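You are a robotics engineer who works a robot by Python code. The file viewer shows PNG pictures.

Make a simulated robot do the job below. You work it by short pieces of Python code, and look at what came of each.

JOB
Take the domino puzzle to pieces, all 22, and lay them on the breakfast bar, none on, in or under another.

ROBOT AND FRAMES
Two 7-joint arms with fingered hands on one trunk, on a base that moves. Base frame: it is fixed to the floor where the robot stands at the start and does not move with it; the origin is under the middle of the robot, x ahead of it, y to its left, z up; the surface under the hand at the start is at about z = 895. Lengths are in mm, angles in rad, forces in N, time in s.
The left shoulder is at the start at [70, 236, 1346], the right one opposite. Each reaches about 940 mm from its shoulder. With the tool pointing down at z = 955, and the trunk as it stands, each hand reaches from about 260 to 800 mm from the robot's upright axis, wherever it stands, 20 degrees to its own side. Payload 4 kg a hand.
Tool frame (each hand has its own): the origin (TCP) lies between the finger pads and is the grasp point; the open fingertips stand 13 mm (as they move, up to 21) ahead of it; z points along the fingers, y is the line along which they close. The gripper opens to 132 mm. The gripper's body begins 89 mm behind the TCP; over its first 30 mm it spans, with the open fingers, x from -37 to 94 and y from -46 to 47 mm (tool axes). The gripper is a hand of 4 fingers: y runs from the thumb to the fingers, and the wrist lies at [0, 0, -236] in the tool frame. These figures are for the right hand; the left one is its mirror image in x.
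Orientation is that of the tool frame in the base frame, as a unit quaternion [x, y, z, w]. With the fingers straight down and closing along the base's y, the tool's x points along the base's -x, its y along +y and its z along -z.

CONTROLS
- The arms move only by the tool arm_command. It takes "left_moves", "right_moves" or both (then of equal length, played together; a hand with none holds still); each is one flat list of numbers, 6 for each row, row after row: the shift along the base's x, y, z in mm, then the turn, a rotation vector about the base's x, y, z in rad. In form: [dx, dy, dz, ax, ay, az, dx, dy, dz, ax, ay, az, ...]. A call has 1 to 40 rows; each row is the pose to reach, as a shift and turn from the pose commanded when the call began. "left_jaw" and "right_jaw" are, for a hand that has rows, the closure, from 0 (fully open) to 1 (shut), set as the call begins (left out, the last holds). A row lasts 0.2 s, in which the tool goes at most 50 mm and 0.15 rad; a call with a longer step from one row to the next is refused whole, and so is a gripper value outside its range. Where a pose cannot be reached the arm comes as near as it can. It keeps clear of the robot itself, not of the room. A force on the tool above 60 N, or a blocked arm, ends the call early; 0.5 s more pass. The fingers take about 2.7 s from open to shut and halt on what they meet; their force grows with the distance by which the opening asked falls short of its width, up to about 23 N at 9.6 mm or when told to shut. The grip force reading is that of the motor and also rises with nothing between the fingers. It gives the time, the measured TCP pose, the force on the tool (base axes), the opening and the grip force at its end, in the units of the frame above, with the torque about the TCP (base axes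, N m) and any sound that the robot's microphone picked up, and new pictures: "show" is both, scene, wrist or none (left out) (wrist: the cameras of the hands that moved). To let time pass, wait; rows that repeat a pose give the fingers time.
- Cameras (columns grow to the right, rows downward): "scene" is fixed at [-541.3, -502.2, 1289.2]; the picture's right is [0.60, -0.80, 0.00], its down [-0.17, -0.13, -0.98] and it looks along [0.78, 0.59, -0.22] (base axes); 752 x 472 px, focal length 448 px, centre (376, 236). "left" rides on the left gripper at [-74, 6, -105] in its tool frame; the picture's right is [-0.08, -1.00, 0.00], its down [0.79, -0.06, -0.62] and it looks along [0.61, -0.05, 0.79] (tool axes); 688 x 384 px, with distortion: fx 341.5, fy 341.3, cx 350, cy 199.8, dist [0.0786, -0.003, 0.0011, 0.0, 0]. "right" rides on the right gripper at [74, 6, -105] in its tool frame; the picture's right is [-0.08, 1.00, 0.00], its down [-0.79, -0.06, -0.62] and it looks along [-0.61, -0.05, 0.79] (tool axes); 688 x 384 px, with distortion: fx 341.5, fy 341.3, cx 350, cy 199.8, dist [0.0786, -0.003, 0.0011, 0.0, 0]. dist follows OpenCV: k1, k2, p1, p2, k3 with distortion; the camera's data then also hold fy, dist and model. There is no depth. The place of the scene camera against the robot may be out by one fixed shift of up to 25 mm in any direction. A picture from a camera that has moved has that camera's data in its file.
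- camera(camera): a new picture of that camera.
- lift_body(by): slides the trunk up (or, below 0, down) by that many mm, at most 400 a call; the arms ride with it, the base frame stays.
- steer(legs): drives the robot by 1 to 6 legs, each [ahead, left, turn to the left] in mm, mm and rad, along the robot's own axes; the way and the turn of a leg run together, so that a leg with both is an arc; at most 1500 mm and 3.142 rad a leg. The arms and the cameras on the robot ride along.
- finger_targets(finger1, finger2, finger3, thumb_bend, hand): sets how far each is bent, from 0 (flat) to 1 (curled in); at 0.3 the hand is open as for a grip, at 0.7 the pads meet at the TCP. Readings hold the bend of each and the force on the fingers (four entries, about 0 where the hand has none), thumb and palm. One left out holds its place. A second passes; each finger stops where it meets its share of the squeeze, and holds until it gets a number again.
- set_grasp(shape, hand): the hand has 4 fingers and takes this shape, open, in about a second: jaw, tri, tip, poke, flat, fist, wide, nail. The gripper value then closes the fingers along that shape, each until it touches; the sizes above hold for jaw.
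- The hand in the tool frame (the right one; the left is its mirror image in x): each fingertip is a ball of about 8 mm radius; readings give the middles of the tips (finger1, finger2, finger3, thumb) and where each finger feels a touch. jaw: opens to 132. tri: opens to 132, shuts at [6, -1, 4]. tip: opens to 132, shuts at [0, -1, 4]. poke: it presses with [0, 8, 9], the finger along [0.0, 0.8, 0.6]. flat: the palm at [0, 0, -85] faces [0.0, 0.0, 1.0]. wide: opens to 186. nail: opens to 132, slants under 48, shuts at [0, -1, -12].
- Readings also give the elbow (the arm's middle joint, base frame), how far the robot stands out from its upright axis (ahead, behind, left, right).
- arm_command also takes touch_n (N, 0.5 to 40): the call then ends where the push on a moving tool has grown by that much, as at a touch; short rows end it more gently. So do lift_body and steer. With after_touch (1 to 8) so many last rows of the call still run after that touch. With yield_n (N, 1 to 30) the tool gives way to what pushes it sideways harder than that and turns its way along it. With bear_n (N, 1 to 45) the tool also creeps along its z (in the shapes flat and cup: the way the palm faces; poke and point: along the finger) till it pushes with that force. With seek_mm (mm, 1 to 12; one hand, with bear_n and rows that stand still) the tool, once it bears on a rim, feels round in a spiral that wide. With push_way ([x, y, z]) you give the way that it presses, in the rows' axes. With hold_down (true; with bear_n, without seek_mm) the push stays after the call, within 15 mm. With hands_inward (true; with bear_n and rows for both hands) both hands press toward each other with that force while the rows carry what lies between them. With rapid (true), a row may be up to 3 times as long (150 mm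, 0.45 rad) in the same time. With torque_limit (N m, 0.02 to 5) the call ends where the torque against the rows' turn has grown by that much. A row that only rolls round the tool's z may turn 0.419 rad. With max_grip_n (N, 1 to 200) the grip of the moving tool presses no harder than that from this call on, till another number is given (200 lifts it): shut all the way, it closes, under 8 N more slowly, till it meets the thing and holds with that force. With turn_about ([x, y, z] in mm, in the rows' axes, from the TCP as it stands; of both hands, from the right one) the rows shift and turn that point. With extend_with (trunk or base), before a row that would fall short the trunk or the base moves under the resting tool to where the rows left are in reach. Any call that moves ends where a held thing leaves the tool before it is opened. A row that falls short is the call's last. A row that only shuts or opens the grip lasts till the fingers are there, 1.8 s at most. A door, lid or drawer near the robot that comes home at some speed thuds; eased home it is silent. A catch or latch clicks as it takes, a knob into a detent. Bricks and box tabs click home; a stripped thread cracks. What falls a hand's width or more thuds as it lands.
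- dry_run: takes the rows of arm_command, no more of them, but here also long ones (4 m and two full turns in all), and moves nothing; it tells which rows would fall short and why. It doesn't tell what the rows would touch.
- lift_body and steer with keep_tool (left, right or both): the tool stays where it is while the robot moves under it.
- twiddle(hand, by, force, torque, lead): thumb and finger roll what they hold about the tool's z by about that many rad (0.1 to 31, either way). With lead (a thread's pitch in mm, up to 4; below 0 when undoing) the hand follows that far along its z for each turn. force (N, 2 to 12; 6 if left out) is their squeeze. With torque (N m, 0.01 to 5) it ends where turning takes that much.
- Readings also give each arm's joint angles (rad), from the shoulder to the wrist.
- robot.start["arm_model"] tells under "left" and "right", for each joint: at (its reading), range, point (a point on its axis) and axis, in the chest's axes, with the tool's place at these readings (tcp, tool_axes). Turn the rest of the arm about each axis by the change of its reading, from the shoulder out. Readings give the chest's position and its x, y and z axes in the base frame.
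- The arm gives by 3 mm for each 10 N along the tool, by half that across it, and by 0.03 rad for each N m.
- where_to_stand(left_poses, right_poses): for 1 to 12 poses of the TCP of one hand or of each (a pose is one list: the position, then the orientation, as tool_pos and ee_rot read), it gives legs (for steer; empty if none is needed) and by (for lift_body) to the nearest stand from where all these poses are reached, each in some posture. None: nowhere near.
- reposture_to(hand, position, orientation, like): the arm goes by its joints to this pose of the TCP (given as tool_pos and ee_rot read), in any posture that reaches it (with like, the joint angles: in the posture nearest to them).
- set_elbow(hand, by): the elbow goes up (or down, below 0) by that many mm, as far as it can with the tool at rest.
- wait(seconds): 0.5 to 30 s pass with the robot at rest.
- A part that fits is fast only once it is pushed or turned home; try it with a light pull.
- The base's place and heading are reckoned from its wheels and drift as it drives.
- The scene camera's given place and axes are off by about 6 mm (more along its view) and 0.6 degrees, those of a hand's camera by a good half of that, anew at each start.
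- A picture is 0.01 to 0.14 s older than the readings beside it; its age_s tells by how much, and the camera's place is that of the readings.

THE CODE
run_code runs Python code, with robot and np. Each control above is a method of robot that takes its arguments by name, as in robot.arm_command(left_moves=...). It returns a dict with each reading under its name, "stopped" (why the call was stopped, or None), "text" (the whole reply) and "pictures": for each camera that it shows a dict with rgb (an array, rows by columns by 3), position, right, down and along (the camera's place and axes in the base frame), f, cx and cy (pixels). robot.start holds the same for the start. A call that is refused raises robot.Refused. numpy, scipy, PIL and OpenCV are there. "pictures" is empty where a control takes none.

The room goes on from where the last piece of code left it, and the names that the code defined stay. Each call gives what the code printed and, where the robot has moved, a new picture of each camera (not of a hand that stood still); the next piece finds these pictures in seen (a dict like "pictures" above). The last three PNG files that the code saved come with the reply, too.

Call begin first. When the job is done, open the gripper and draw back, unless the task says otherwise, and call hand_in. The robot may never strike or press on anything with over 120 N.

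Request:
begin()

```text
The code runs in /workdir/runs/start0.
time: 0.0
left_tool_pos: [504.1, 445.6, 1300.2]
left_ee_rot: [0.0, 1.0, -0.001, -0.001]
left_wrist_force: [0.1, -0.1, -0.4]
left_ft_torque: [-0.01, 0.03, 0.01]
left_width: 131.7
left_grip_force: 0.1
left_shape: jaw
left_bend: [0.3, 0.3, 0.3, 0.3]
left_finger forces: [0.0, 0.0, 0.0, 0.0, 0.0, 0.0]
left_fingertips: [[-22.7, 73.9, 5.1], [0.3, 73.9, 5.5], [23.4, 73.6, 4.6], [0.0, -76.5, 3.5]]
left_joint angles: [-0.33, 2.555, 0.236, 1.553, -1.271, 0.911, -2.712]
left_elbow: [192.6, 421.5, 1611.8]
right_tool_pos: [541.0, -19.9, 1302.6]
right_ee_rot: [0.0, 1.0, 0.0, -0.001]
right_wrist_force: [-0.9, 0.7, 0.8]
right_ft_torque: [-0.04, -0.01, -0.03]
right_width: 131.9
right_grip_force: 0.1
right_shape: jaw
right_bend: [0.3, 0.3, 0.3, 0.3]
right_finger forces: [0.0, 0.0, 0.0, 0.1, 0.0, 0.0]
right_fingertips: [[23.6, 74.3, 4.7], [0.1, 73.8, 5.4], [-22.9, 74.2, 5.2], [-0.5, -74.9, 3.6]]
right_joint angles: [2.374, 0.061, -2.012, 1.318, -1.461, 0.86, 1.119]
right_elbow: [322.4, -230.1, 1585.4]
trunk travel left (down, up): [-825.0, 115.0]
robot x, y, heading: [-2.5, 0.2, -0.006]
stands out: [604.0, 288.0, 529.0, 305.0]
chest position: [3.5, 2.2, 1344.8]
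chest axes: [[1.0, 0.0, -0.0034], [0.0, 1.0, -0.0014], [0.0034, 0.0014, 1.0]]
at 0 s; pictures: scene, right, left
```

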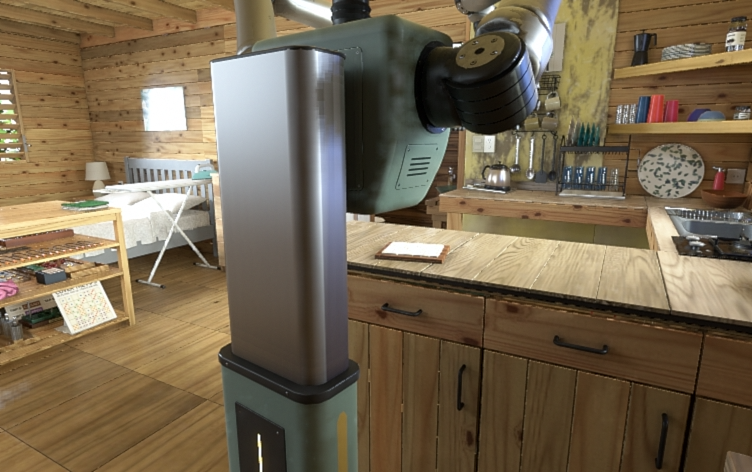

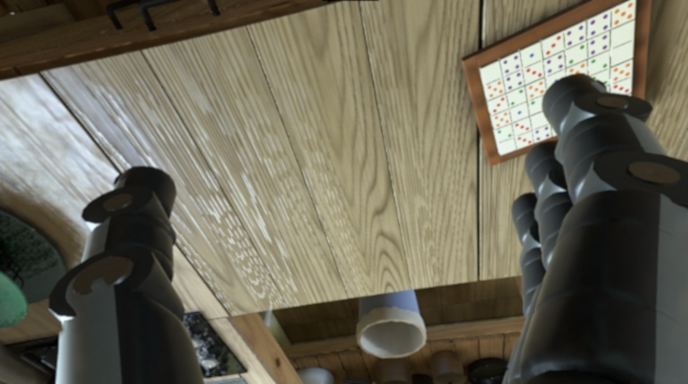

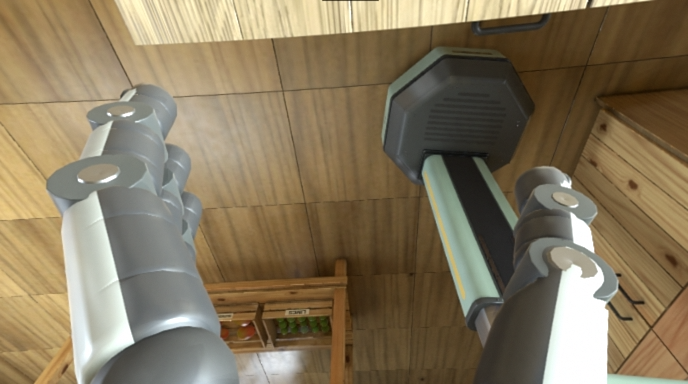

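```python
import numpy as np, cv2, json
from PIL import Image
from scipy.spatial.transform import Rotation as R
s=robot.start
print(s.keys())
for k,v in s['pictures'].items():
    print(k,{a:(b if a!='rgb' else b.shape) for a,b in v.items()})
print(s['arm_model'])
def ray(p,u,v):
    if 'dist' in p and p['dist'] is not None:
        K=np.array([[p['f'],0,p['cx']],[0,p.get('fy',p['f']),p['cy']],[0,0,1]])
        x,y=cv2.undistortPoints(np.array([[[u,v]]],float),K,np.array(p['dist'],float))[0,0]
    else:
        x=(u-p['cx'])/p['f'];y=(v-p['cy'])/p['f']
    d=np.array(p['right'])*x+np.array(p['down'])*y+np.array(p['along'])
    return np.array(p['position'],float),d/np.linalg.norm(d)
def hit(p,u,v,z):
    o,d=ray(p,u,v); return o+d*(z-o[2])/d[2]
def proj(p,P):
    P=np.atleast_2d(np.array(P,float))-np.array(p['position'])
    c=np.stack([P@np.array(p['right']),P@np.array(p['down']),P@np.array(p['along'])],1)
    K=np.array([[p['f'],0,p['cx']],[0,p.get('fy',p['f']),p['cy']],[0,0,1]])
    d=np.array(p['dist'],float) if p.get('dist') is not None else np.zeros(5)
    return cv2.projectPoints(c.reshape(-1,1,3),np.zeros(3),np.zeros(3),K,d)[0].reshape(-1,2)
def crop(p,box,sc,name):
    im=Image.fromarray(p['rgb']).crop(box); im=im.resize((int(im.width*sc),int(im.height*sc)),Image.BICUBIC); im.save(name)
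P=s['pictures']
for uv in [(462,58),(491,165),(650,0),(645,100)]:
    print(hit(P['right'],*uv,905))
for uv in [(374,256),(441,262),(451,246),(391,242)]:
    print(hit(P['scene'],*uv,900))
for uv in [(0,80),(350,2),(230,316),(520,277)]:
    print('edge',hit(P['right'],*uv,895))
crop(P['right'],(440,0,688,190),4,'a.png')
crop(P['scene'],(340,200,500,300),6,'b.png')
```

```text
dict_keys(['stopped', 'text', 'time', 'left_tool_pos', 'left_ee_rot', 'left_wrist_force', 'left_ft_torque', 'left_width', 'left_grip_force', 'left_shape', 'left_bend', 'left_finger forces', 'left_fingertips', 'left_joint angles', 'left_elbow', 'right_tool_pos', 'right_ee_rot', 'right_wrist_force', 'right_ft_torque', 'right_width', 'right_grip_force', 'right_shape', 'right_bend', 'right_finger forces', 'right_fingertips', 'right_joint angles', 'right_elbow', 'trunk travel left (down, up)', 'robot x, y, heading', 'stands out', 'chest position', 'chest axes', 'pictures', 'arm_model'])
scene {'position': array([-541.3, -502.2, 1289.2]), 'right': array([ 0.6018, -0.7986,  0.    ]), 'down': array([-0.1731, -0.1304, -0.9762]), 'along': array([ 0.7796,  0.5875, -0.2167]), 'f': 448.5, 'cx': 376.0, 'cy': 236.0, 'age_s': 0.094, 'rgb': (472, 752, 3)}
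right {'position': array([ 467.2,  -15.2, 1405.9]), 'right': array([ 7.900e-02,  9.969e-01, -2.000e-04]), 'down': array([ 0.7855, -0.0622,  0.6157]), 'along': array([ 0.6138, -0.0488, -0.7879]), 'f': 341.5, 'cx': 350.0, 'cy': 199.8, 'fy': 341.3, 'dist': array([ 0.0786, -0.003 ,  0.0011,  0.    ,  0.    ]), 'model': 'radial', 'age_s': 0.038, 'rgb': (384, 688, 3)}
left {'position': array([ 575.8,  451.3, 1405.4]), 'right': array([ 7.72e-02, -9.97e-01,  9.00e-04]), 'down': array([-0.7847, -0.0602,  0.6169]), 'along': array([-0.615 , -0.0483, -0.7871]), 'f': 341.5, 'cx': 350.0, 'cy': 199.8, 'fy': 341.3, 'dist': array([ 0.0786, -0.003 ,  0.0011,  0.    ,  0.    ]), 'model': 'radial', 'age_s': 0.045, 'rgb': (384, 688, 3)}
{'left': {'at': [-0.32987, 2.55534, 0.23579, 1.55369, -1.27025, 0.91141, -2.71189], 'range': [[-1.15192, 2.96706], [-0.40143, 2.56563], [-2.56563, 2.56563], [0.03491, 2.51327], [-1.46608, 1.46608], [-2.00713, 2.00713], [-3.00197, 3.00197]], 'point': [[65.4, 160.3, 0.7], [65.4, 233.6, 0.8], [93.2, 291.1, 83.1], [188.4, 419.3, 269.2], [467.2, 384.9, 244.8], [493.3, 441.4, 197.0], [493.6, 441.5, 142.0]], 'axis': [[0.0, -1.0, -0.0014], [0.9472, 0.0005, -0.3207], [-0.2672, -0.5521, -0.7898], [0.0488, 0.8108, -0.5833], [-0.2506, -0.5554, -0.7929], [-0.9091, 0.4166, -0.0045], [-0.0058, -0.002, 1.0]], 'slides': [False, False, False, False, False, False, False], 'tcp': [494.7, 441.9, -39.4], 'tool_axes': [[-1.0, 0.0, -0.0058], [0.0, 1.0, 0.002], [0.0058, 0.002, -1.0]]}, 'right': {'at': [2.37347, 0.06144, -2.01324, 1.31825, -1.46049, 0.86027, 1.11928], 'range': [[-1.15192, 2.96706], [-0.40143, 2.56563], [-2.56563, 2.56563], [0.03491, 2.51327], [-1.46608, 1.46608], [-2.00713, 2.00713], [-3.00197, 3.00197]], 'point': [[65.4, -164.2, 0.3], [65.4, -237.4, 0.2], [137.4, -244.0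, 75.2], [316.4, -230.8, 242.3], [477.2, 0.6, 247.4], [531.1, -25.2, 196.5], [531.4, -25.1, 141.5]], 'axis': [[0.0, -1.0, -0.0014], [0.7215, 0.001, -0.6924], [0.6911, -0.0625, 0.7201], [-0.6339, 0.4263, 0.6453], [0.5824, -0.286, 0.761], [0.4361, 0.8999, 0.0045], [0.0061, 0.002, -1.0]], 'slides': [False, False, False, False, False, False, False], 'tcp': [532.5, -24.7, -39.9], 'tool_axes': [[-1.0, -0.0002, -0.0061], [-0.0002, 1.0, 0.002], [0.0061, 0.002, -1.0]]}}
[621.02092889 128.02754744 905.        ]
[801.20173958 199.04550248 905.        ]
[578.03251946 341.9262406  905.        ]
[707.65591996 394.14479289 905.        ]
[609.10371781 373.08837932 900.        ]
[678.86246401 158.87922639 900.        ]
[889.03250277 233.95410191 900.        ]
[809.47097038 444.79397916 900.        ]
edge [ 612.57277183 -520.33400163  895.        ]
edge [543.07798375 -21.29655741 895.        ]
edge [1212.11031932 -378.00762573  895.        ]
edge [1114.23428474  316.02475323  895.        ]
at 0 s; pictures: a.png, b.png
```

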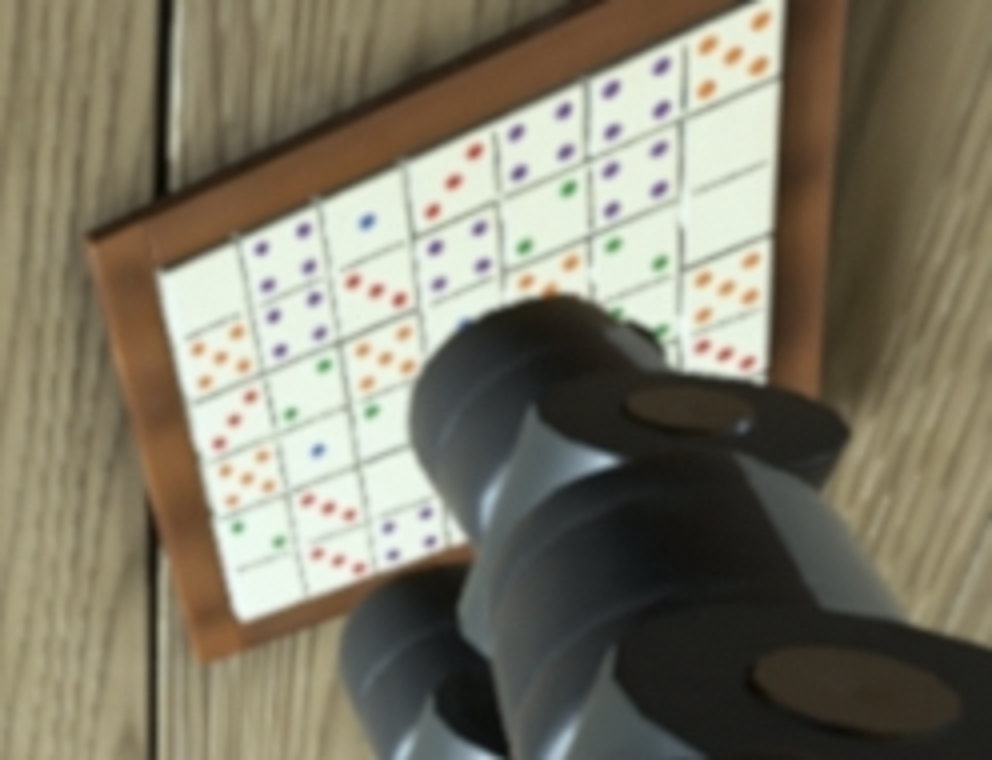

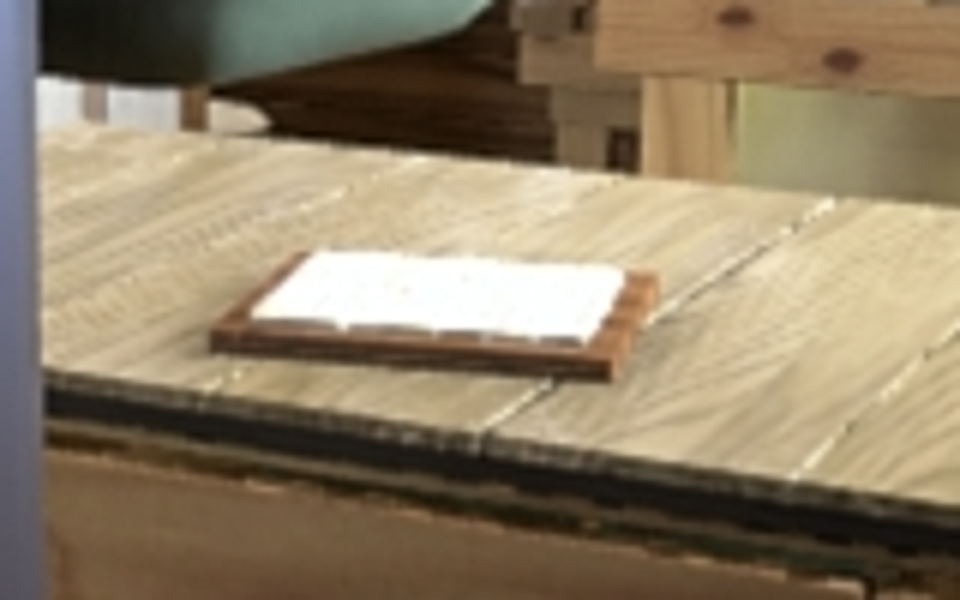

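```python
import time
last=s
def upd(r):
    global last
    last=r
    return r
def pose(h,r=None):
    r=r or last
    return np.array(r[h+'_tool_pos'],float),R.from_quat(r[h+'_ee_rot'])
r=upd(robot.steer(legs=[[60,200,0.138]]))
print(r['text'])
```

```text
time: 2.3
left_tool_pos: [486.7, 708.1, 1299.4]
left_ee_rot: [-0.066, 0.998, -0.002, -0.001]
left_wrist_force: [0.3, -0.4, 0.4]
left_ft_torque: [-0.01, 0.0, 0.0]
left_width: 131.7
left_grip_force: 0.1
left_shape: jaw
left_bend: [0.3, 0.3, 0.3, 0.3]
left_finger forces: [0.0, 0.0, 0.0, 0.1, 0.1, 0.0]
left_fingertips: [[-22.7, 73.9, 5.1], [0.3, 73.9, 5.5], [23.4, 73.6, 4.6], [0.0, -76.5, 3.5]]
left_joint angles: [-0.332, 2.555, 0.236, 1.552, -1.271, 0.913, -2.712]
left_elbow: [182.4, 643.7, 1613.5]
right_tool_pos: [585.5, 251.7, 1301.8]
right_ee_rot: [-0.067, 0.998, -0.001, -0.002]
right_wrist_force: [0.5, 0.8, -0.5]
right_ft_torque: [0.0, 0.01, 0.03]
right_width: 131.9
right_grip_force: 0.0
right_shape: jaw
right_bend: [0.3, 0.3, 0.3, 0.3]
right_finger forces: [0.0, 0.0, 0.0, 0.1, 0.0, 0.0]
right_fingertips: [[23.6, 74.3, 4.7], [0.1, 73.8, 5.4], [-22.9, 74.2, 5.2], [-0.5, -74.9, 3.6]]
right_joint angles: [2.374, 0.059, -2.016, 1.316, -1.463, 0.862, 1.115]
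right_elbow: [397.0, 13.6, 1583.4]
trunk travel left (down, up): [-825.0, 115.0]
robot x, y, heading: [50.8, 197.2, 0.139]
stands out: [605.0, 288.0, 531.0, 303.0]
chest position: [51.5, 205.1, 1345.5]
chest axes: [[0.9913, 0.1319, -0.0039], [-0.1319, 0.9913, -0.0028], [0.0035, 0.0033, 1.0]]
at 2 s; pictures: scene, right, left
```

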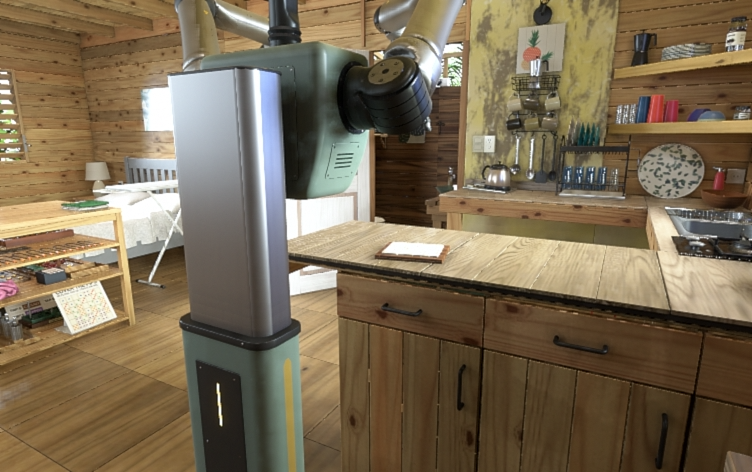

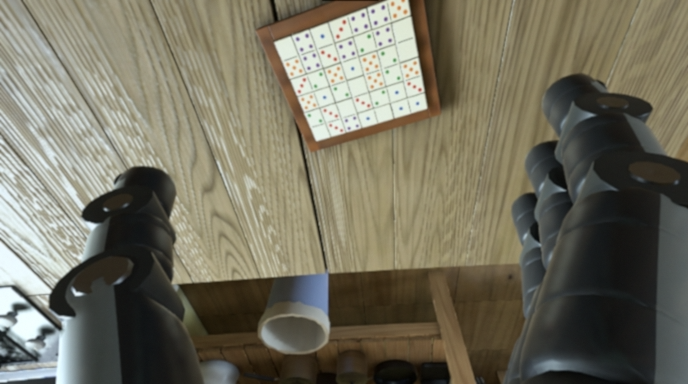

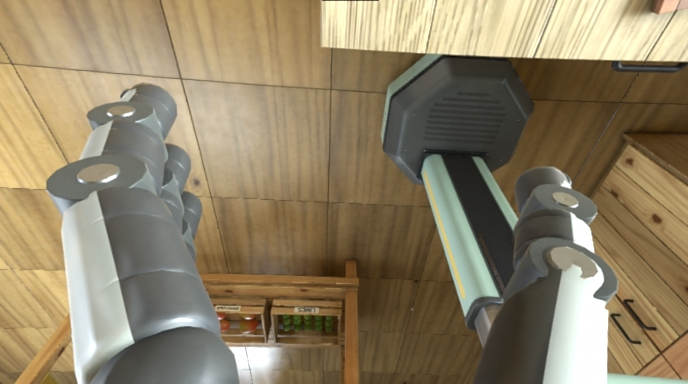

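```python
def down(yaw):
    return R.from_euler('z',yaw)*R.from_quat([0,1,0,0])
def rows_to(h,pos,rot=None,step=40,astep=0.12,hold=0):
    p0,r0=pose(h)
    d=np.array(pos,float)-p0
    a=np.zeros(3) if rot is None else (rot*r0.inv()).as_rotvec()
    n=int(max(1,np.ceil(np.linalg.norm(d)/step),np.ceil(np.linalg.norm(a)/astep)))
    rows=[np.r_[d*i/n,a*i/n] for i in range(1,n+1)]
    rows+= [rows[-1]]*hold
    return [float(x) for x in np.concatenate(rows)]
def goto(h,pos,rot=None,step=40,astep=0.12,hold=0,jaw=None,**kw):
    kw[h+'_moves']=rows_to(h,pos,rot,step,astep,hold)
    if jaw is not None: kw[h+'_jaw']=jaw
    r=upd(robot.arm_command(**kw))
    if r['stopped']: print('STOPPED',r['stopped'])
    return r
def brief(h,r=None):
    r=r or last
    print(h,'t',r['time'],'pos',r[h+'_tool_pos'],'q',r[h+'_ee_rot'],'F',r[h+'_wrist_force'],'w',r[h+'_width'],'g',r[h+'_grip_force'],'ff',r[h+'_finger forces'])
pic0=seen['right']
r=goto('right',[600,262,1030],down(0.2),show='wrist')
print(r['text'])
pic1=r['pictures']['right']
crop(pic1,(120,0,600,384),2.5,'a.png')
```

```text
time: 4.6
left_tool_pos: [486.8, 707.4, 1299.1]
left_ee_rot: [-0.066, 0.998, -0.001, -0.001]
left_wrist_force: [0.3, -0.6, -0.7]
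left_ft_torque: [-0.04, 0.01, -0.01]
left_width: 131.7
left_grip_force: 0.1
left_shape: jaw
left_bend: [0.3, 0.3, 0.3, 0.3]
left_finger forces: [0.1, 0.0, 0.0, 0.0, 0.0, 0.0]
left_fingertips: [[-22.7, 73.9, 5.1], [0.3, 73.9, 5.5], [23.4, 73.6, 4.6], [0.0, -76.5, 3.5]]
left_joint angles: [-0.332, 2.555, 0.234, 1.552, -1.271, 0.913, -2.714]
left_elbow: [182.4, 643.7, 1613.5]
right_tool_pos: [600.3, 259.0, 1031.3]
right_ee_rot: [-0.098, 0.995, 0.001, 0.001]
right_wrist_force: [-0.1, -0.1, 0.7]
right_ft_torque: [0.02, 0.03, 0.05]
right_width: 131.9
right_grip_force: 0.0
right_shape: jaw
right_bend: [0.3, 0.3, 0.3, 0.3]
right_finger forces: [0.0, 0.0, 0.0, 0.0, 0.0, 0.1]
right_fingertips: [[23.6, 74.3, 4.7], [0.1, 73.8, 5.4], [-22.9, 74.2, 5.2], [-0.5, -74.9, 3.6]]
right_joint angles: [1.941, 0.091, -2.138, 1.504, -1.058, 0.394, 1.349]
right_elbow: [473.8, 12.5, 1456.7]
right joints allow a turn about the tool's z of: [1.745, -4.538]
trunk travel left (down, up): [-825.0, 115.0]
robot x, y, heading: [50.7, 196.9, 0.139]
stands out: [605.0, 288.0, 530.0, 313.0]
chest position: [50.6, 201.3, 1344.9]
chest axes: [[0.9913, 0.1315, -0.0039], [-0.1315, 0.9913, -0.0015], [0.0037, 0.002, 1.0]]
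at 5 s; pictures: scene, right, a.png
```

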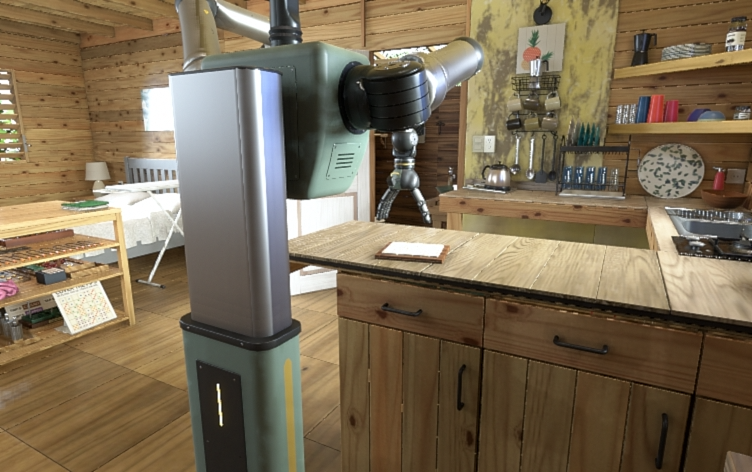

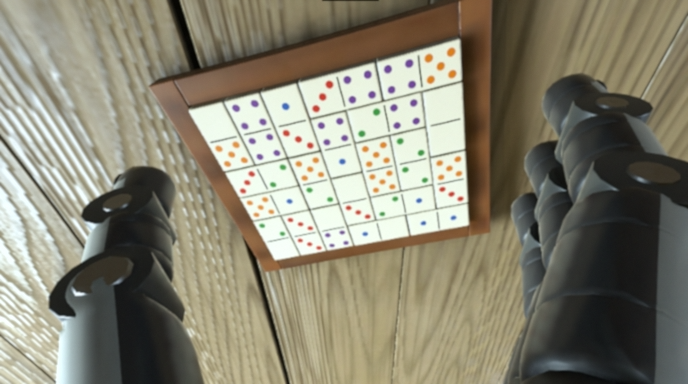

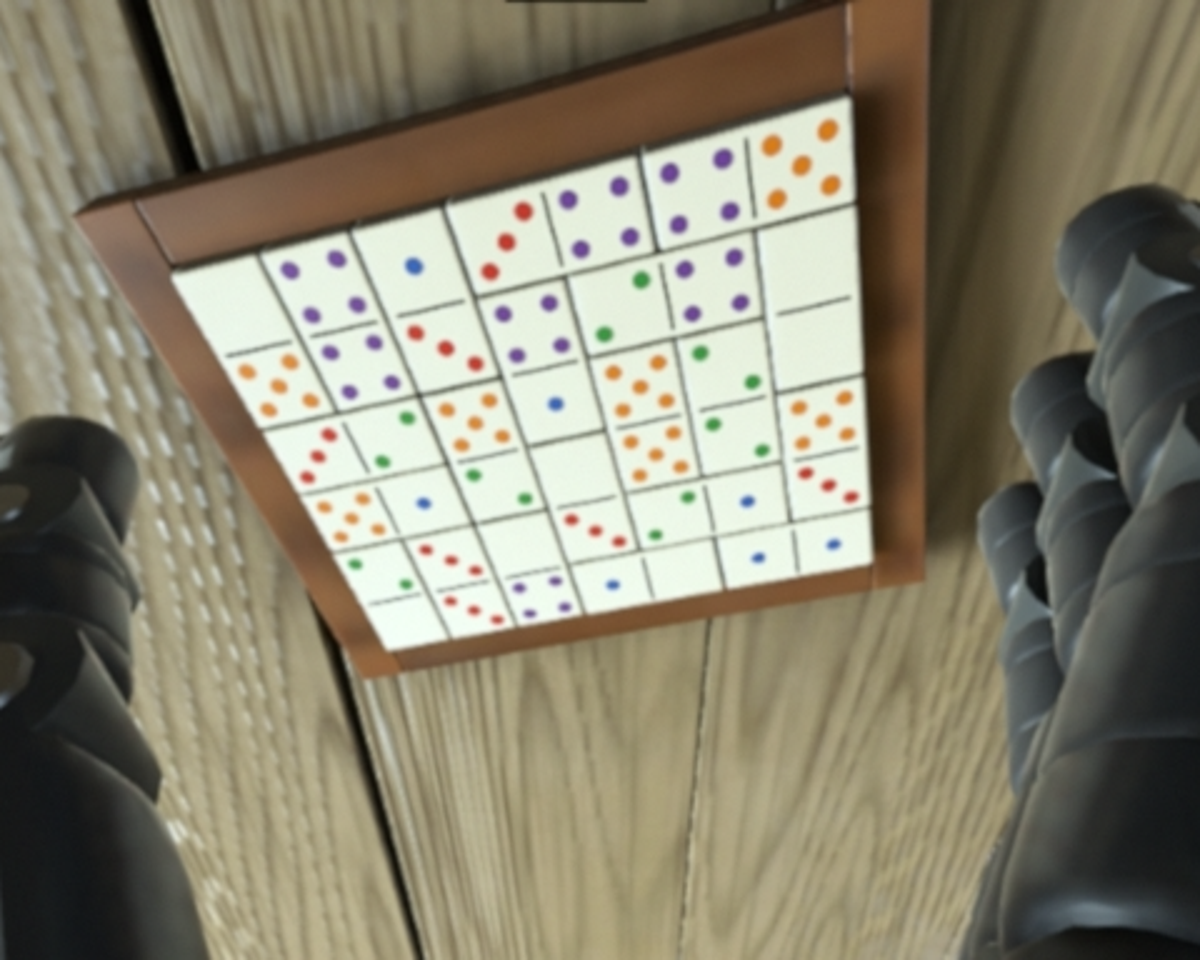

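```python
r=goto('right',[500,262,1000],down(0.3),hold=1)
# tilt the tool so that fingers point forward and the camera (on the underside) looks ahead
r=goto('right',[500,262,940],down(0.3),hold=1,show='wrist')
pic2=r['pictures']['right']; brief('right')
crop(pic2,(170,100,560,300),3,'a.png')
```

```text
right t 6.7 pos [497.7, 260.1, 938.8] q [-0.151, 0.989, 0.0, -0.002] F [0.1, 0.1, -0.7] w 131.9 g 0.0 ff [0.0, 0.0, 0.1, 0.1, 0.0, 0.0]
at 7 s; pictures: scene, right, a.png
```

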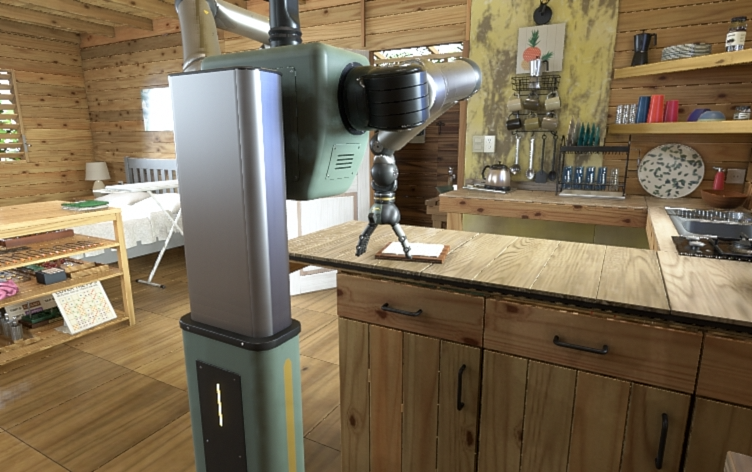

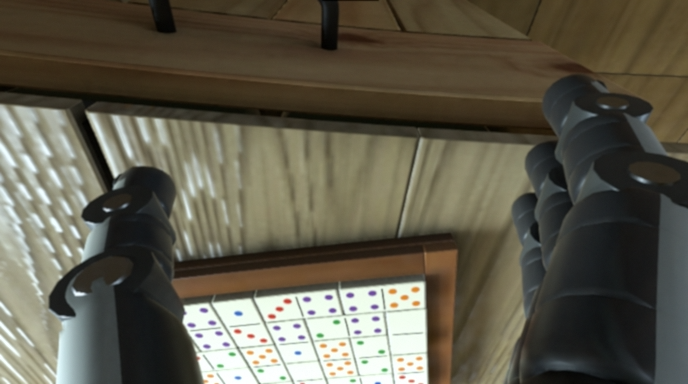

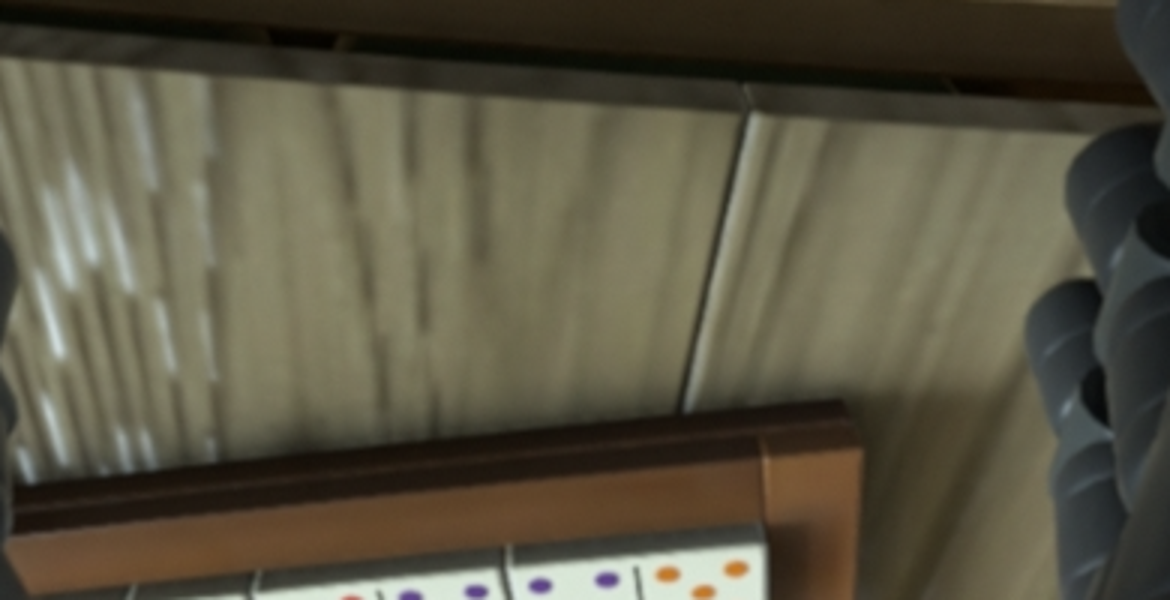

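```python
views=[]
def snap(h='right'):
    r=robot.camera(camera=h)
    p=r['pictures'][h]
    p['tool']=pose(h,r) if (h+'_tool_pos') in r else pose(h)
    return p
r=robot.camera(camera='right'); print(r.keys()); print(r['text'])
views.append(snap())
for pos,yaw,tilt in [([590,240,990],0.3,0),([650,250,970],0.3,0),([720,280,1020],0.3,0.45),([660,200,1000],0.9,0.0),([660,330,1000],-0.5,0.0)]:
    rot=down(yaw)*R.from_rotvec([0,tilt,0])
    goto('right',pos,rot,hold=2)
    brief('right')
    views.append(snap())
ims=[v['rgb'] for v in views]
Image.fromarray(np.vstack([np.hstack(ims[i:i+2]) for i in (0,2,4)])).save('a.png')
```

```text
dict_keys(['stopped', 'text', 'taken', 'pictures'])
taken
right t 8.7 pos [592.4, 239.3, 986.7] q [-0.151, 0.989, 0.0, -0.002] F [0.5, -0.8, 0.3] w 131.9 g 0.1 ff [0.0, 0.0, 0.1, 0.0, 0.1, 0.0]
right t 10.0 pos [651.9, 248.0, 970.4] q [-0.147, 0.989, 0.001, 0.002] F [-0.3, -0.5, -1.3] w 131.9 g 0.1 ff [0.0, 0.0, 0.1, 0.0, 0.0, 0.0]
right t 11.6 pos [676.1, 262.7, 991.6] q [-0.15, 0.984, -0.012, -0.091] F [0.2, -0.6, 0.3] w 131.9 g 0.0 ff [0.1, 0.0, 0.0, 0.1, 0.0, 0.0]
right t 13.9 pos [660.6, 198.7, 996.7] q [-0.434, 0.901, -0.001, 0.001] F [-0.3, -0.4, 0.6] w 131.9 g 0.1 ff [0.1, 0.0, 0.1, 0.1, 0.0, 0.2]
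right t 17.7 pos [660.2, 331.0, 1002.0] q [0.248, 0.969, 0.0, 0.002] F [0.4, 0.4, -0.4] w 131.9 g 0.0 ff [0.1, 0.0, 0.1, 0.0, 0.0, 0.0]
at 18 s; pictures: scene, right, a.png
```

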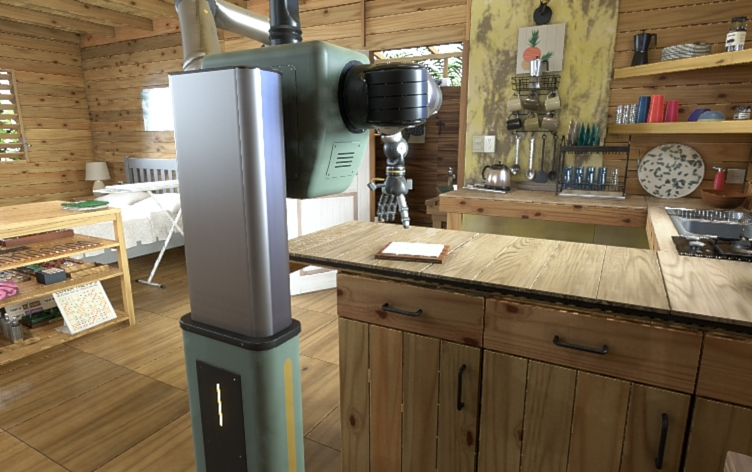

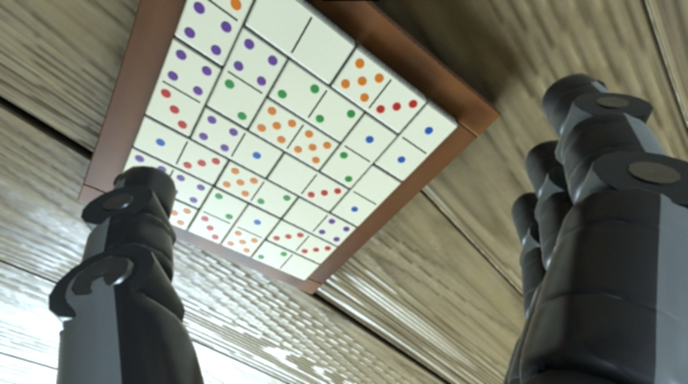

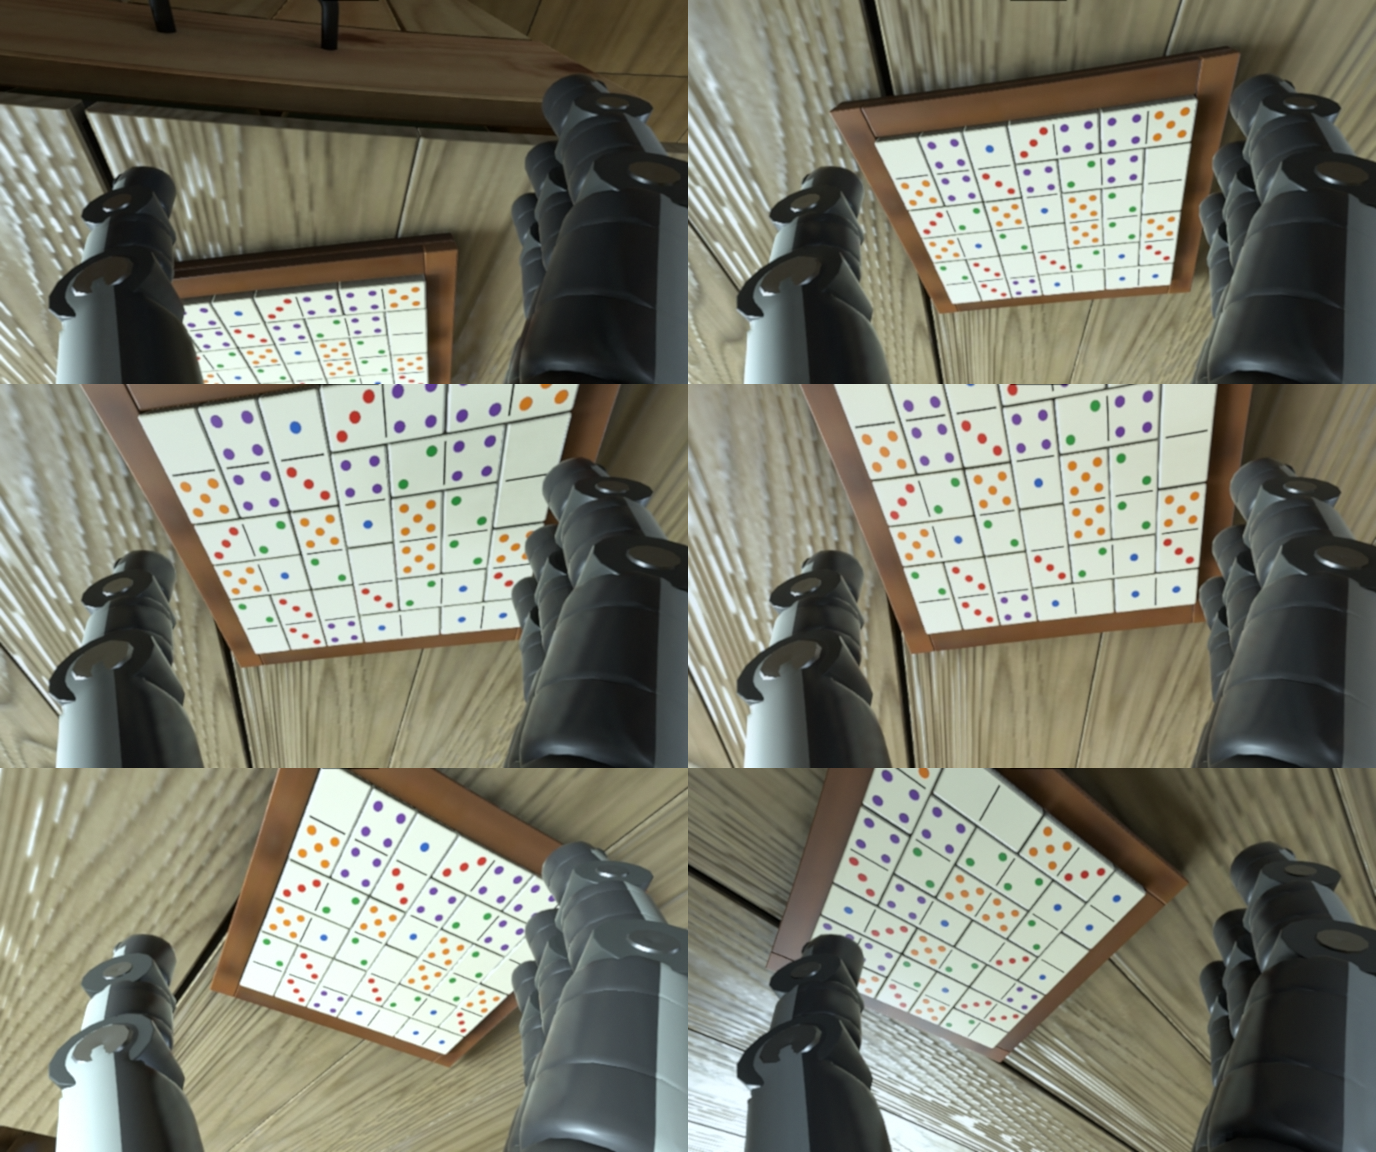

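```python
from scipy.optimize import least_squares
from scipy import ndimage as ndi
G=[[0,4,1,3,4,4,5],[5,4,3,4,2,4,0],[3,2,5,1,5,2,0],[5,1,2,0,5,2,5],[2,3,0,3,2,1,3],[0,3,4,1,0,1,1]]
DOM={1:((0,0),(1,0)),2:((0,1),(1,1)),3:((0,2),(1,2)),4:((0,3),(0,4)),5:((0,5),(0,6)),6:((1,3),(2,3)),7:((1,4),(1,5)),8:((1,6),(2,6)),9:((2,0),(2,1)),10:((3,0),(3,1)),11:((2,2),(3,2)),12:((3,3),(4,3)),13:((2,4),(3,4)),14:((2,5),(3,5)),15:((3,6),(4,6)),16:((4,0),(5,0)),17:((4,1),(5,1)),18:((4,2),(5,2)),19:((4,4),(4,5)),20:((5,3),(5,4)),21:((5,5),(5,6))}
# tray coords: u along rows (away from robot), v along columns (to the left)
def pips_model(p,a):
    out=[];ids=[]
    for k,(c1,c2) in DOM.items():
        V=c1[1]==c2[1]
        for (r_,c_) in (c1,c2):
            n=G[r_][c_]; c=np.array([(r_-2.5)*p,(c_-3)*p])
            dg=np.array([1,1]) if V else np.array([1,-1])
            o={0:[],1:[(0,0)],2:[dg,-dg],3:[dg,(0,0),-dg],4:[(1,1),(1,-1),(-1,1),(-1,-1)],5:[(1,1),(1,-1),(-1,1),(-1,-1),(0,0)]}[n]
            for q in o: out.append(c+a*np.array(q)); ids.append((k,n))
    return np.array(out),ids
def blobs(rgb):
    f=rgb.astype(float)
    mn=f.min(2)
    white=(mn>150)&((f.max(2)-mn)<45)
    white=ndi.binary_opening(white,iterations=1)
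    holes=ndi.binary_fill_holes(white)&~white
    lab,n=ndi.label(holes)
    res=[]
    for i,sl in enumerate(ndi.find_objects(lab)):
        m=lab[sl]==i+1
        A=m.sum()
        if A<6 or A>900: continue
        ys,xs=np.nonzero(m); ys=ys+sl[0].start; xs=xs+sl[1].start
        w=np.clip(220-mn[ys,xs],1,None)
        col=(f[ys,xs]*w[:,None]).sum(0)/w.sum()
        if col.max()-col.min()<22: continue
        cov=np.cov(np.stack([xs,ys])); ev=np.linalg.eigvalsh(cov)
        if ev[1]>9*max(ev[0],0.2): continue
        res.append(((xs*w).sum()/w.sum(),(ys*w).sum()/w.sum(),A))
    return np.array(res)
def T2W(uv,tp,z):
    c,s_=np.cos(tp[2]),np.sin(tp[2]); uv=np.atleast_2d(uv)
    return np.c_[tp[0]+c*uv[:,0]-s_*uv[:,1],tp[1]+s_*uv[:,0]+c*uv[:,1],np.zeros(len(uv))+z]
v=views[1]
cs=[hit(v,*uv,910) for uv in [(188,141),(509,98),(485,284),(265,305)]]
print(np.round(cs,1)); print([np.linalg.norm(cs[i]-cs[(i+1)%4]) for i in range(4)])
c=np.mean(cs,0); e=(cs[3]-cs[0])+(cs[2]-cs[1]); tp=[c[0],c[1],np.arctan2(e[1],e[0])]; print(tp)
allv=[pic1]+views
B=[blobs(v['rgb']) for v in allv]; print([len(b) for b in B])
pm,ids=pips_model(np.linalg.norm(cs[0]-cs[1])/7,6.5)
ims=[]
for v,b in zip(allv,B):
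    im=v['rgb'].copy()
    for q in proj(v,T2W(pm,tp,910)): cv2.circle(im,(int(q[0]),int(q[1])),1,(0,0,0),-1)
    for q in b: cv2.circle(im,(int(q[0]),int(q[1])),5,(255,0,255),1)
    ims.append(im)
ims=ims[1:]
Image.fromarray(np.vstack([np.hstack(ims[i:i+2]) for i in (0,2,4)])).save('a.png')
```

```text
[[638.1 152.5 910. ]
 [571.9 324.5 910. ]
 [720.7 384.5 910. ]
 [791.3 209.  910. ]]
[np.float64(184.29893325039455), np.float64(160.48196144154204), np.float64(189.05483034116685), np.float64(163.27251296131013)]
[np.float64(680.4812532897856), np.float64(267.6416454296519), np.float64(0.3679180195032311)]
[111, 69, 103, 95, 86, 97, 92]
at 18 s; pictures: a.png
```

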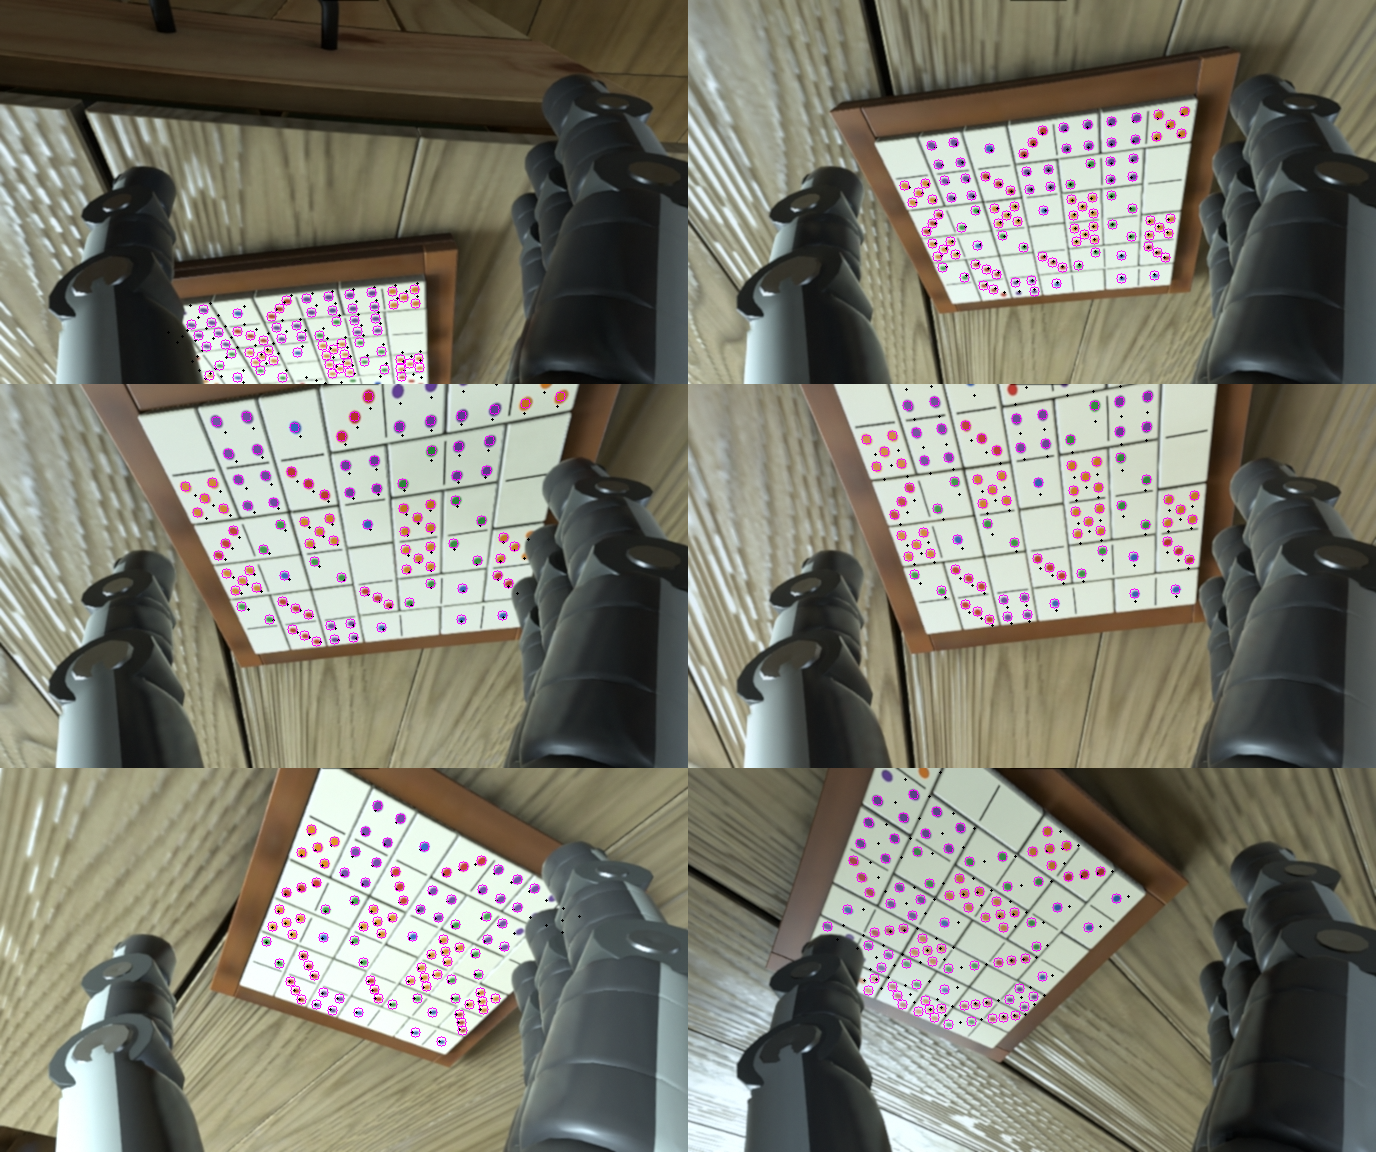

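```python
from scipy.spatial import cKDTree
def adj(p,x):
    # x: shift (camera axes) and rotation (camera axes)
    M=np.stack([p['right'],p['down'],p['along']],1)
    q=dict(p); q['position']=np.array(p['position'])+M@x[:3]
    M2=M@R.from_rotvec(x[3:6]).as_matrix()
    q['right'],q['down'],q['along']=M2[:,0],M2[:,1],M2[:,2]
    return q
def match(v,b,W):
    best=None
    for du in range(-12,13,3):
        for dv in range(-12,13,3):
            q=proj(v,W)+[du,dv]
            d,i=cKDTree(q).query(b[:,:2]); sc=np.minimum(d,4).sum()
            if best is None or sc<best[0]: best=(sc,d,i)
    _,d,i=best; m=d<4; x=np.zeros(6)
    for it in range(5):
        f=lambda x:np.r_[(proj(adj(v,x),W[i[m]])-b[m,:2]).ravel(),x[:3]*0.02,x[3:]*2]
        x=least_squares(f,x,loss='soft_l1').x
        d,i=cKDTree(proj(adj(v,x),W)).query(b[:,:2]); m=d<2.5
    return i[m],b[m,:2],np.sqrt((d[m]**2).mean())
Ms=[match(v,b,T2W(pm,tp,910)) for v,b in zip(allv,B)]
print([(len(m[0]),round(m[2],2)) for m in Ms])
def fit(allv,Ms):
    n=len(allv)
    def f(x):
        p,a,z=x[3:6]; pm,_=pips_model(p,a); W=T2W(pm,x[:3],z); out=[]
        for j,(v,m) in enumerate(zip(allv,Ms)):
            e=x[12+6*j:18+6*j]
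            out.append((proj(adj(v,x[6:12]+e),W[m[0]])-m[1]).ravel()/0.6)
            out.append(e[:3]/0.8);out.append(e[3:]/0.003)
        out.append(x[6:9]/3);out.append(x[9:12]/0.006)
        return np.concatenate(out)
    x0=np.r_[tp,26.3,6.5,910,np.zeros(6+6*n)]
    return least_squares(f,x0,x_scale='jac')
o=fit(allv,Ms); x=o.x
cov=np.linalg.inv(o.jac.T@o.jac); 
np.set_printoptions(precision=3,suppress=True,linewidth=160)
print(x[:12]); print(np.sqrt(np.diag(cov))[:12]); print(x[12:].reshape(-1,6)); print(o.cost)
```

```text
[(104, np.float64(0.6)), (69, np.float64(0.58)), (103, np.float64(0.65)), (95, np.float64(0.87)), (86, np.float64(0.85)), (97, np.float64(0.7)), (92, np.float64(0.7))]
[674.316 265.488   0.365  25.676   6.649 917.606   0.604   1.54    0.122   0.003   0.004   0.003]
[0.878 0.87  0.004 0.128 0.035 2.622 1.11  1.734 2.358 0.001 0.003 0.003]
[[ 0.671  1.065  0.426 -0.001 -0.     0.001]
 [-0.145 -0.495  0.689  0.001 -0.     0.   ]
 [-0.948 -0.402  0.437  0.001 -0.001 -0.   ]
 [ 0.01   0.168 -0.307 -0.     0.001 -0.001]
 [-0.515  0.683 -0.428 -0.001 -0.    -0.   ]
 [ 1.006 -0.233 -0.512  0.002  0.001  0.002]
 [-0.035 -0.675 -0.297 -0.     0.001 -0.001]]
137.12650397457267
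at 18 s; pictures: none, as the robot has not moved
```

```python
CAL={'right':x[6:12].copy(),'left':np.zeros(6)}
TP=x[:3].copy(); PITCH=x[3]; PA=x[4]; ZT=x[5]
def goto(h,pos,rot=None,step=40,astep=0.12,hold=0,jaw=None,**kw):
    kw[h+'_moves']=rows_to(h,pos,rot,step,astep,hold)
    if jaw is not None: kw[h+'_jaw']=jaw
    r=upd(robot.arm_command(**kw))
    if r['stopped']: print('STOPPED',r['stopped'])
    extra=[l for l in r['text'].split('\n') if ':' not in l or not l.startswith(('time','left_','right_','trunk','robot x','stands','chest','left joints','right joints'))]
    if extra: print(extra)
    return r
goto('right',[620,60,1000],down(0.365))
r=upd(robot.set_grasp(shape='nail',hand='right')); print(r['text'])
ims=[]
for j in [0.3,0.5,0.6,0.7,0.8,0.9,1.0]:
    r=upd(robot.arm_command(right_moves=[0]*6,right_jaw=j,max_grip_n=5,show='wrist'))
    print(j,r['time'],r['right_width'],r['right_fingertips'],r['right_bend'],r['right_grip_force'])
    ims.append(r['pictures']['right']['rgb'])
ims=ims[1:]
Image.fromarray(np.vstack([np.hstack(ims[i:i+2]) for i in (0,2,4)])).save('a.png')
```

```text
time: 20.7
left_tool_pos: [486.7, 707.6, 1300.9]
left_ee_rot: [-0.066, 0.998, -0.001, -0.001]
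left_wrist_force: [-0.2, -0.2, 0.2]
left_ft_torque: [0.0, 0.03, -0.02]
left_width: 131.7
left_grip_force: 0.0
left_shape: jaw
left_bend: [0.3, 0.3, 0.3, 0.3]
left_finger forces: [0.0, 0.0, 0.0, 0.1, 0.1, 0.0]
left_fingertips: [[-22.7, 73.9, 5.1], [0.3, 73.9, 5.5], [23.4, 73.6, 4.6], [0.0, -76.5, 3.5]]
left_joint angles: [-0.332, 2.555, 0.234, 1.548, -1.272, 0.913, -2.717]
left_elbow: [183.6, 641.1, 1614.0]
right_tool_pos: [616.1, 58.4, 1003.5]
right_ee_rot: [-0.181, 0.984, -0.001, -0.001]
right_wrist_force: [-0.1, -0.8, -0.1]
right_ft_torque: [0.01, -0.01, 0.01]
right_width: 132.0
right_grip_force: 0.1
right_shape: nail
right_bend: [0.03, 0.3, 0.03, 0.28]
right_finger forces: [0.0, 0.1, 0.1, 0.0, 0.0, 0.0]
right_fingertips: [[23.2, 100.3, -10.6], [0.1, 73.8, 5.4], [-23.3, 101.0, -10.0], [-0.9, -75.4, 3.9]]
right_joint angles: [1.902, 0.59, -2.161, 1.717, -1.136, 0.211, 0.864]
right_elbow: [459.0, -158.0, 1426.5]
trunk travel left (down, up): [-825.0, 115.0]
robot x, y, heading: [50.7, 196.9, 0.139]
stands out: [604.0, 288.0, 529.0, 489.0]
chest position: [51.3, 199.8, 1343.9]
chest axes: [[0.9913, 0.1314, -0.0037], [-0.1314, 0.9913, -0.0006], [0.0035, 0.0011, 1.0]]
0.3 23.0 93.2 [[22.8, 99.4, -10.3], [-0.2, 53.4, 4.6], [-22.9, 99.8, -9.9], [-0.4, -56.7, 2.2]] [0.02, 0.42, 0.02, 0.42] 0.0
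0.5 24.3 66.5 [[22.1, 100.7, -11.2], [-0.1, 41.7, 1.3], [-23.3, 100.7, -10.6], [0.4, -42.6, 0.4]] [0.02, 0.51, 0.02, 0.45] 0.0
0.6 25.6 52.6 [[22.8, 98.9, -8.9], [0.0, 34.1, -7.8], [-22.4, 102.0, -12.3], [0.4, -35.9, -8.6]] [0.03, 0.57, 0.01, 0.42] 0.1
0.7 26.5 39.7 [[23.4, 99.4, -9.7], [-0.2, 28.0, -11.5], [-22.4, 102.0, -12.3], [0.0, -29.9, -12.1]] [0.03, 0.62, 0.01, 0.44] 0.1
0.8 27.8 26.6 [[22.8, 101.2, -12.6], [0.8, 19.8, -12.0], [-22.4, 102.0, -12.3], [-0.3, -22.7, -11.9]] [0.02, 0.68, 0.01, 0.5] 0.0
0.9 29.1 13.1 [[22.8, 101.2, -12.6], [0.1, 14.9, -10.8], [-22.8, 98.7, -8.9], [0.1, -17.3, -13.1]] [0.01, 0.72, 0.04, 0.55] 0.0
1.0 30.4 0.0 [[22.4, 99.5, -9.6], [0.1, 4.5, -10.9], [-22.8, 98.7, -8.9], [0.4, -9.4, -12.5]] [0.04, 0.76, 0.04, 0.88] 5.5
at 30 s; pictures: scene, right, a.png
```

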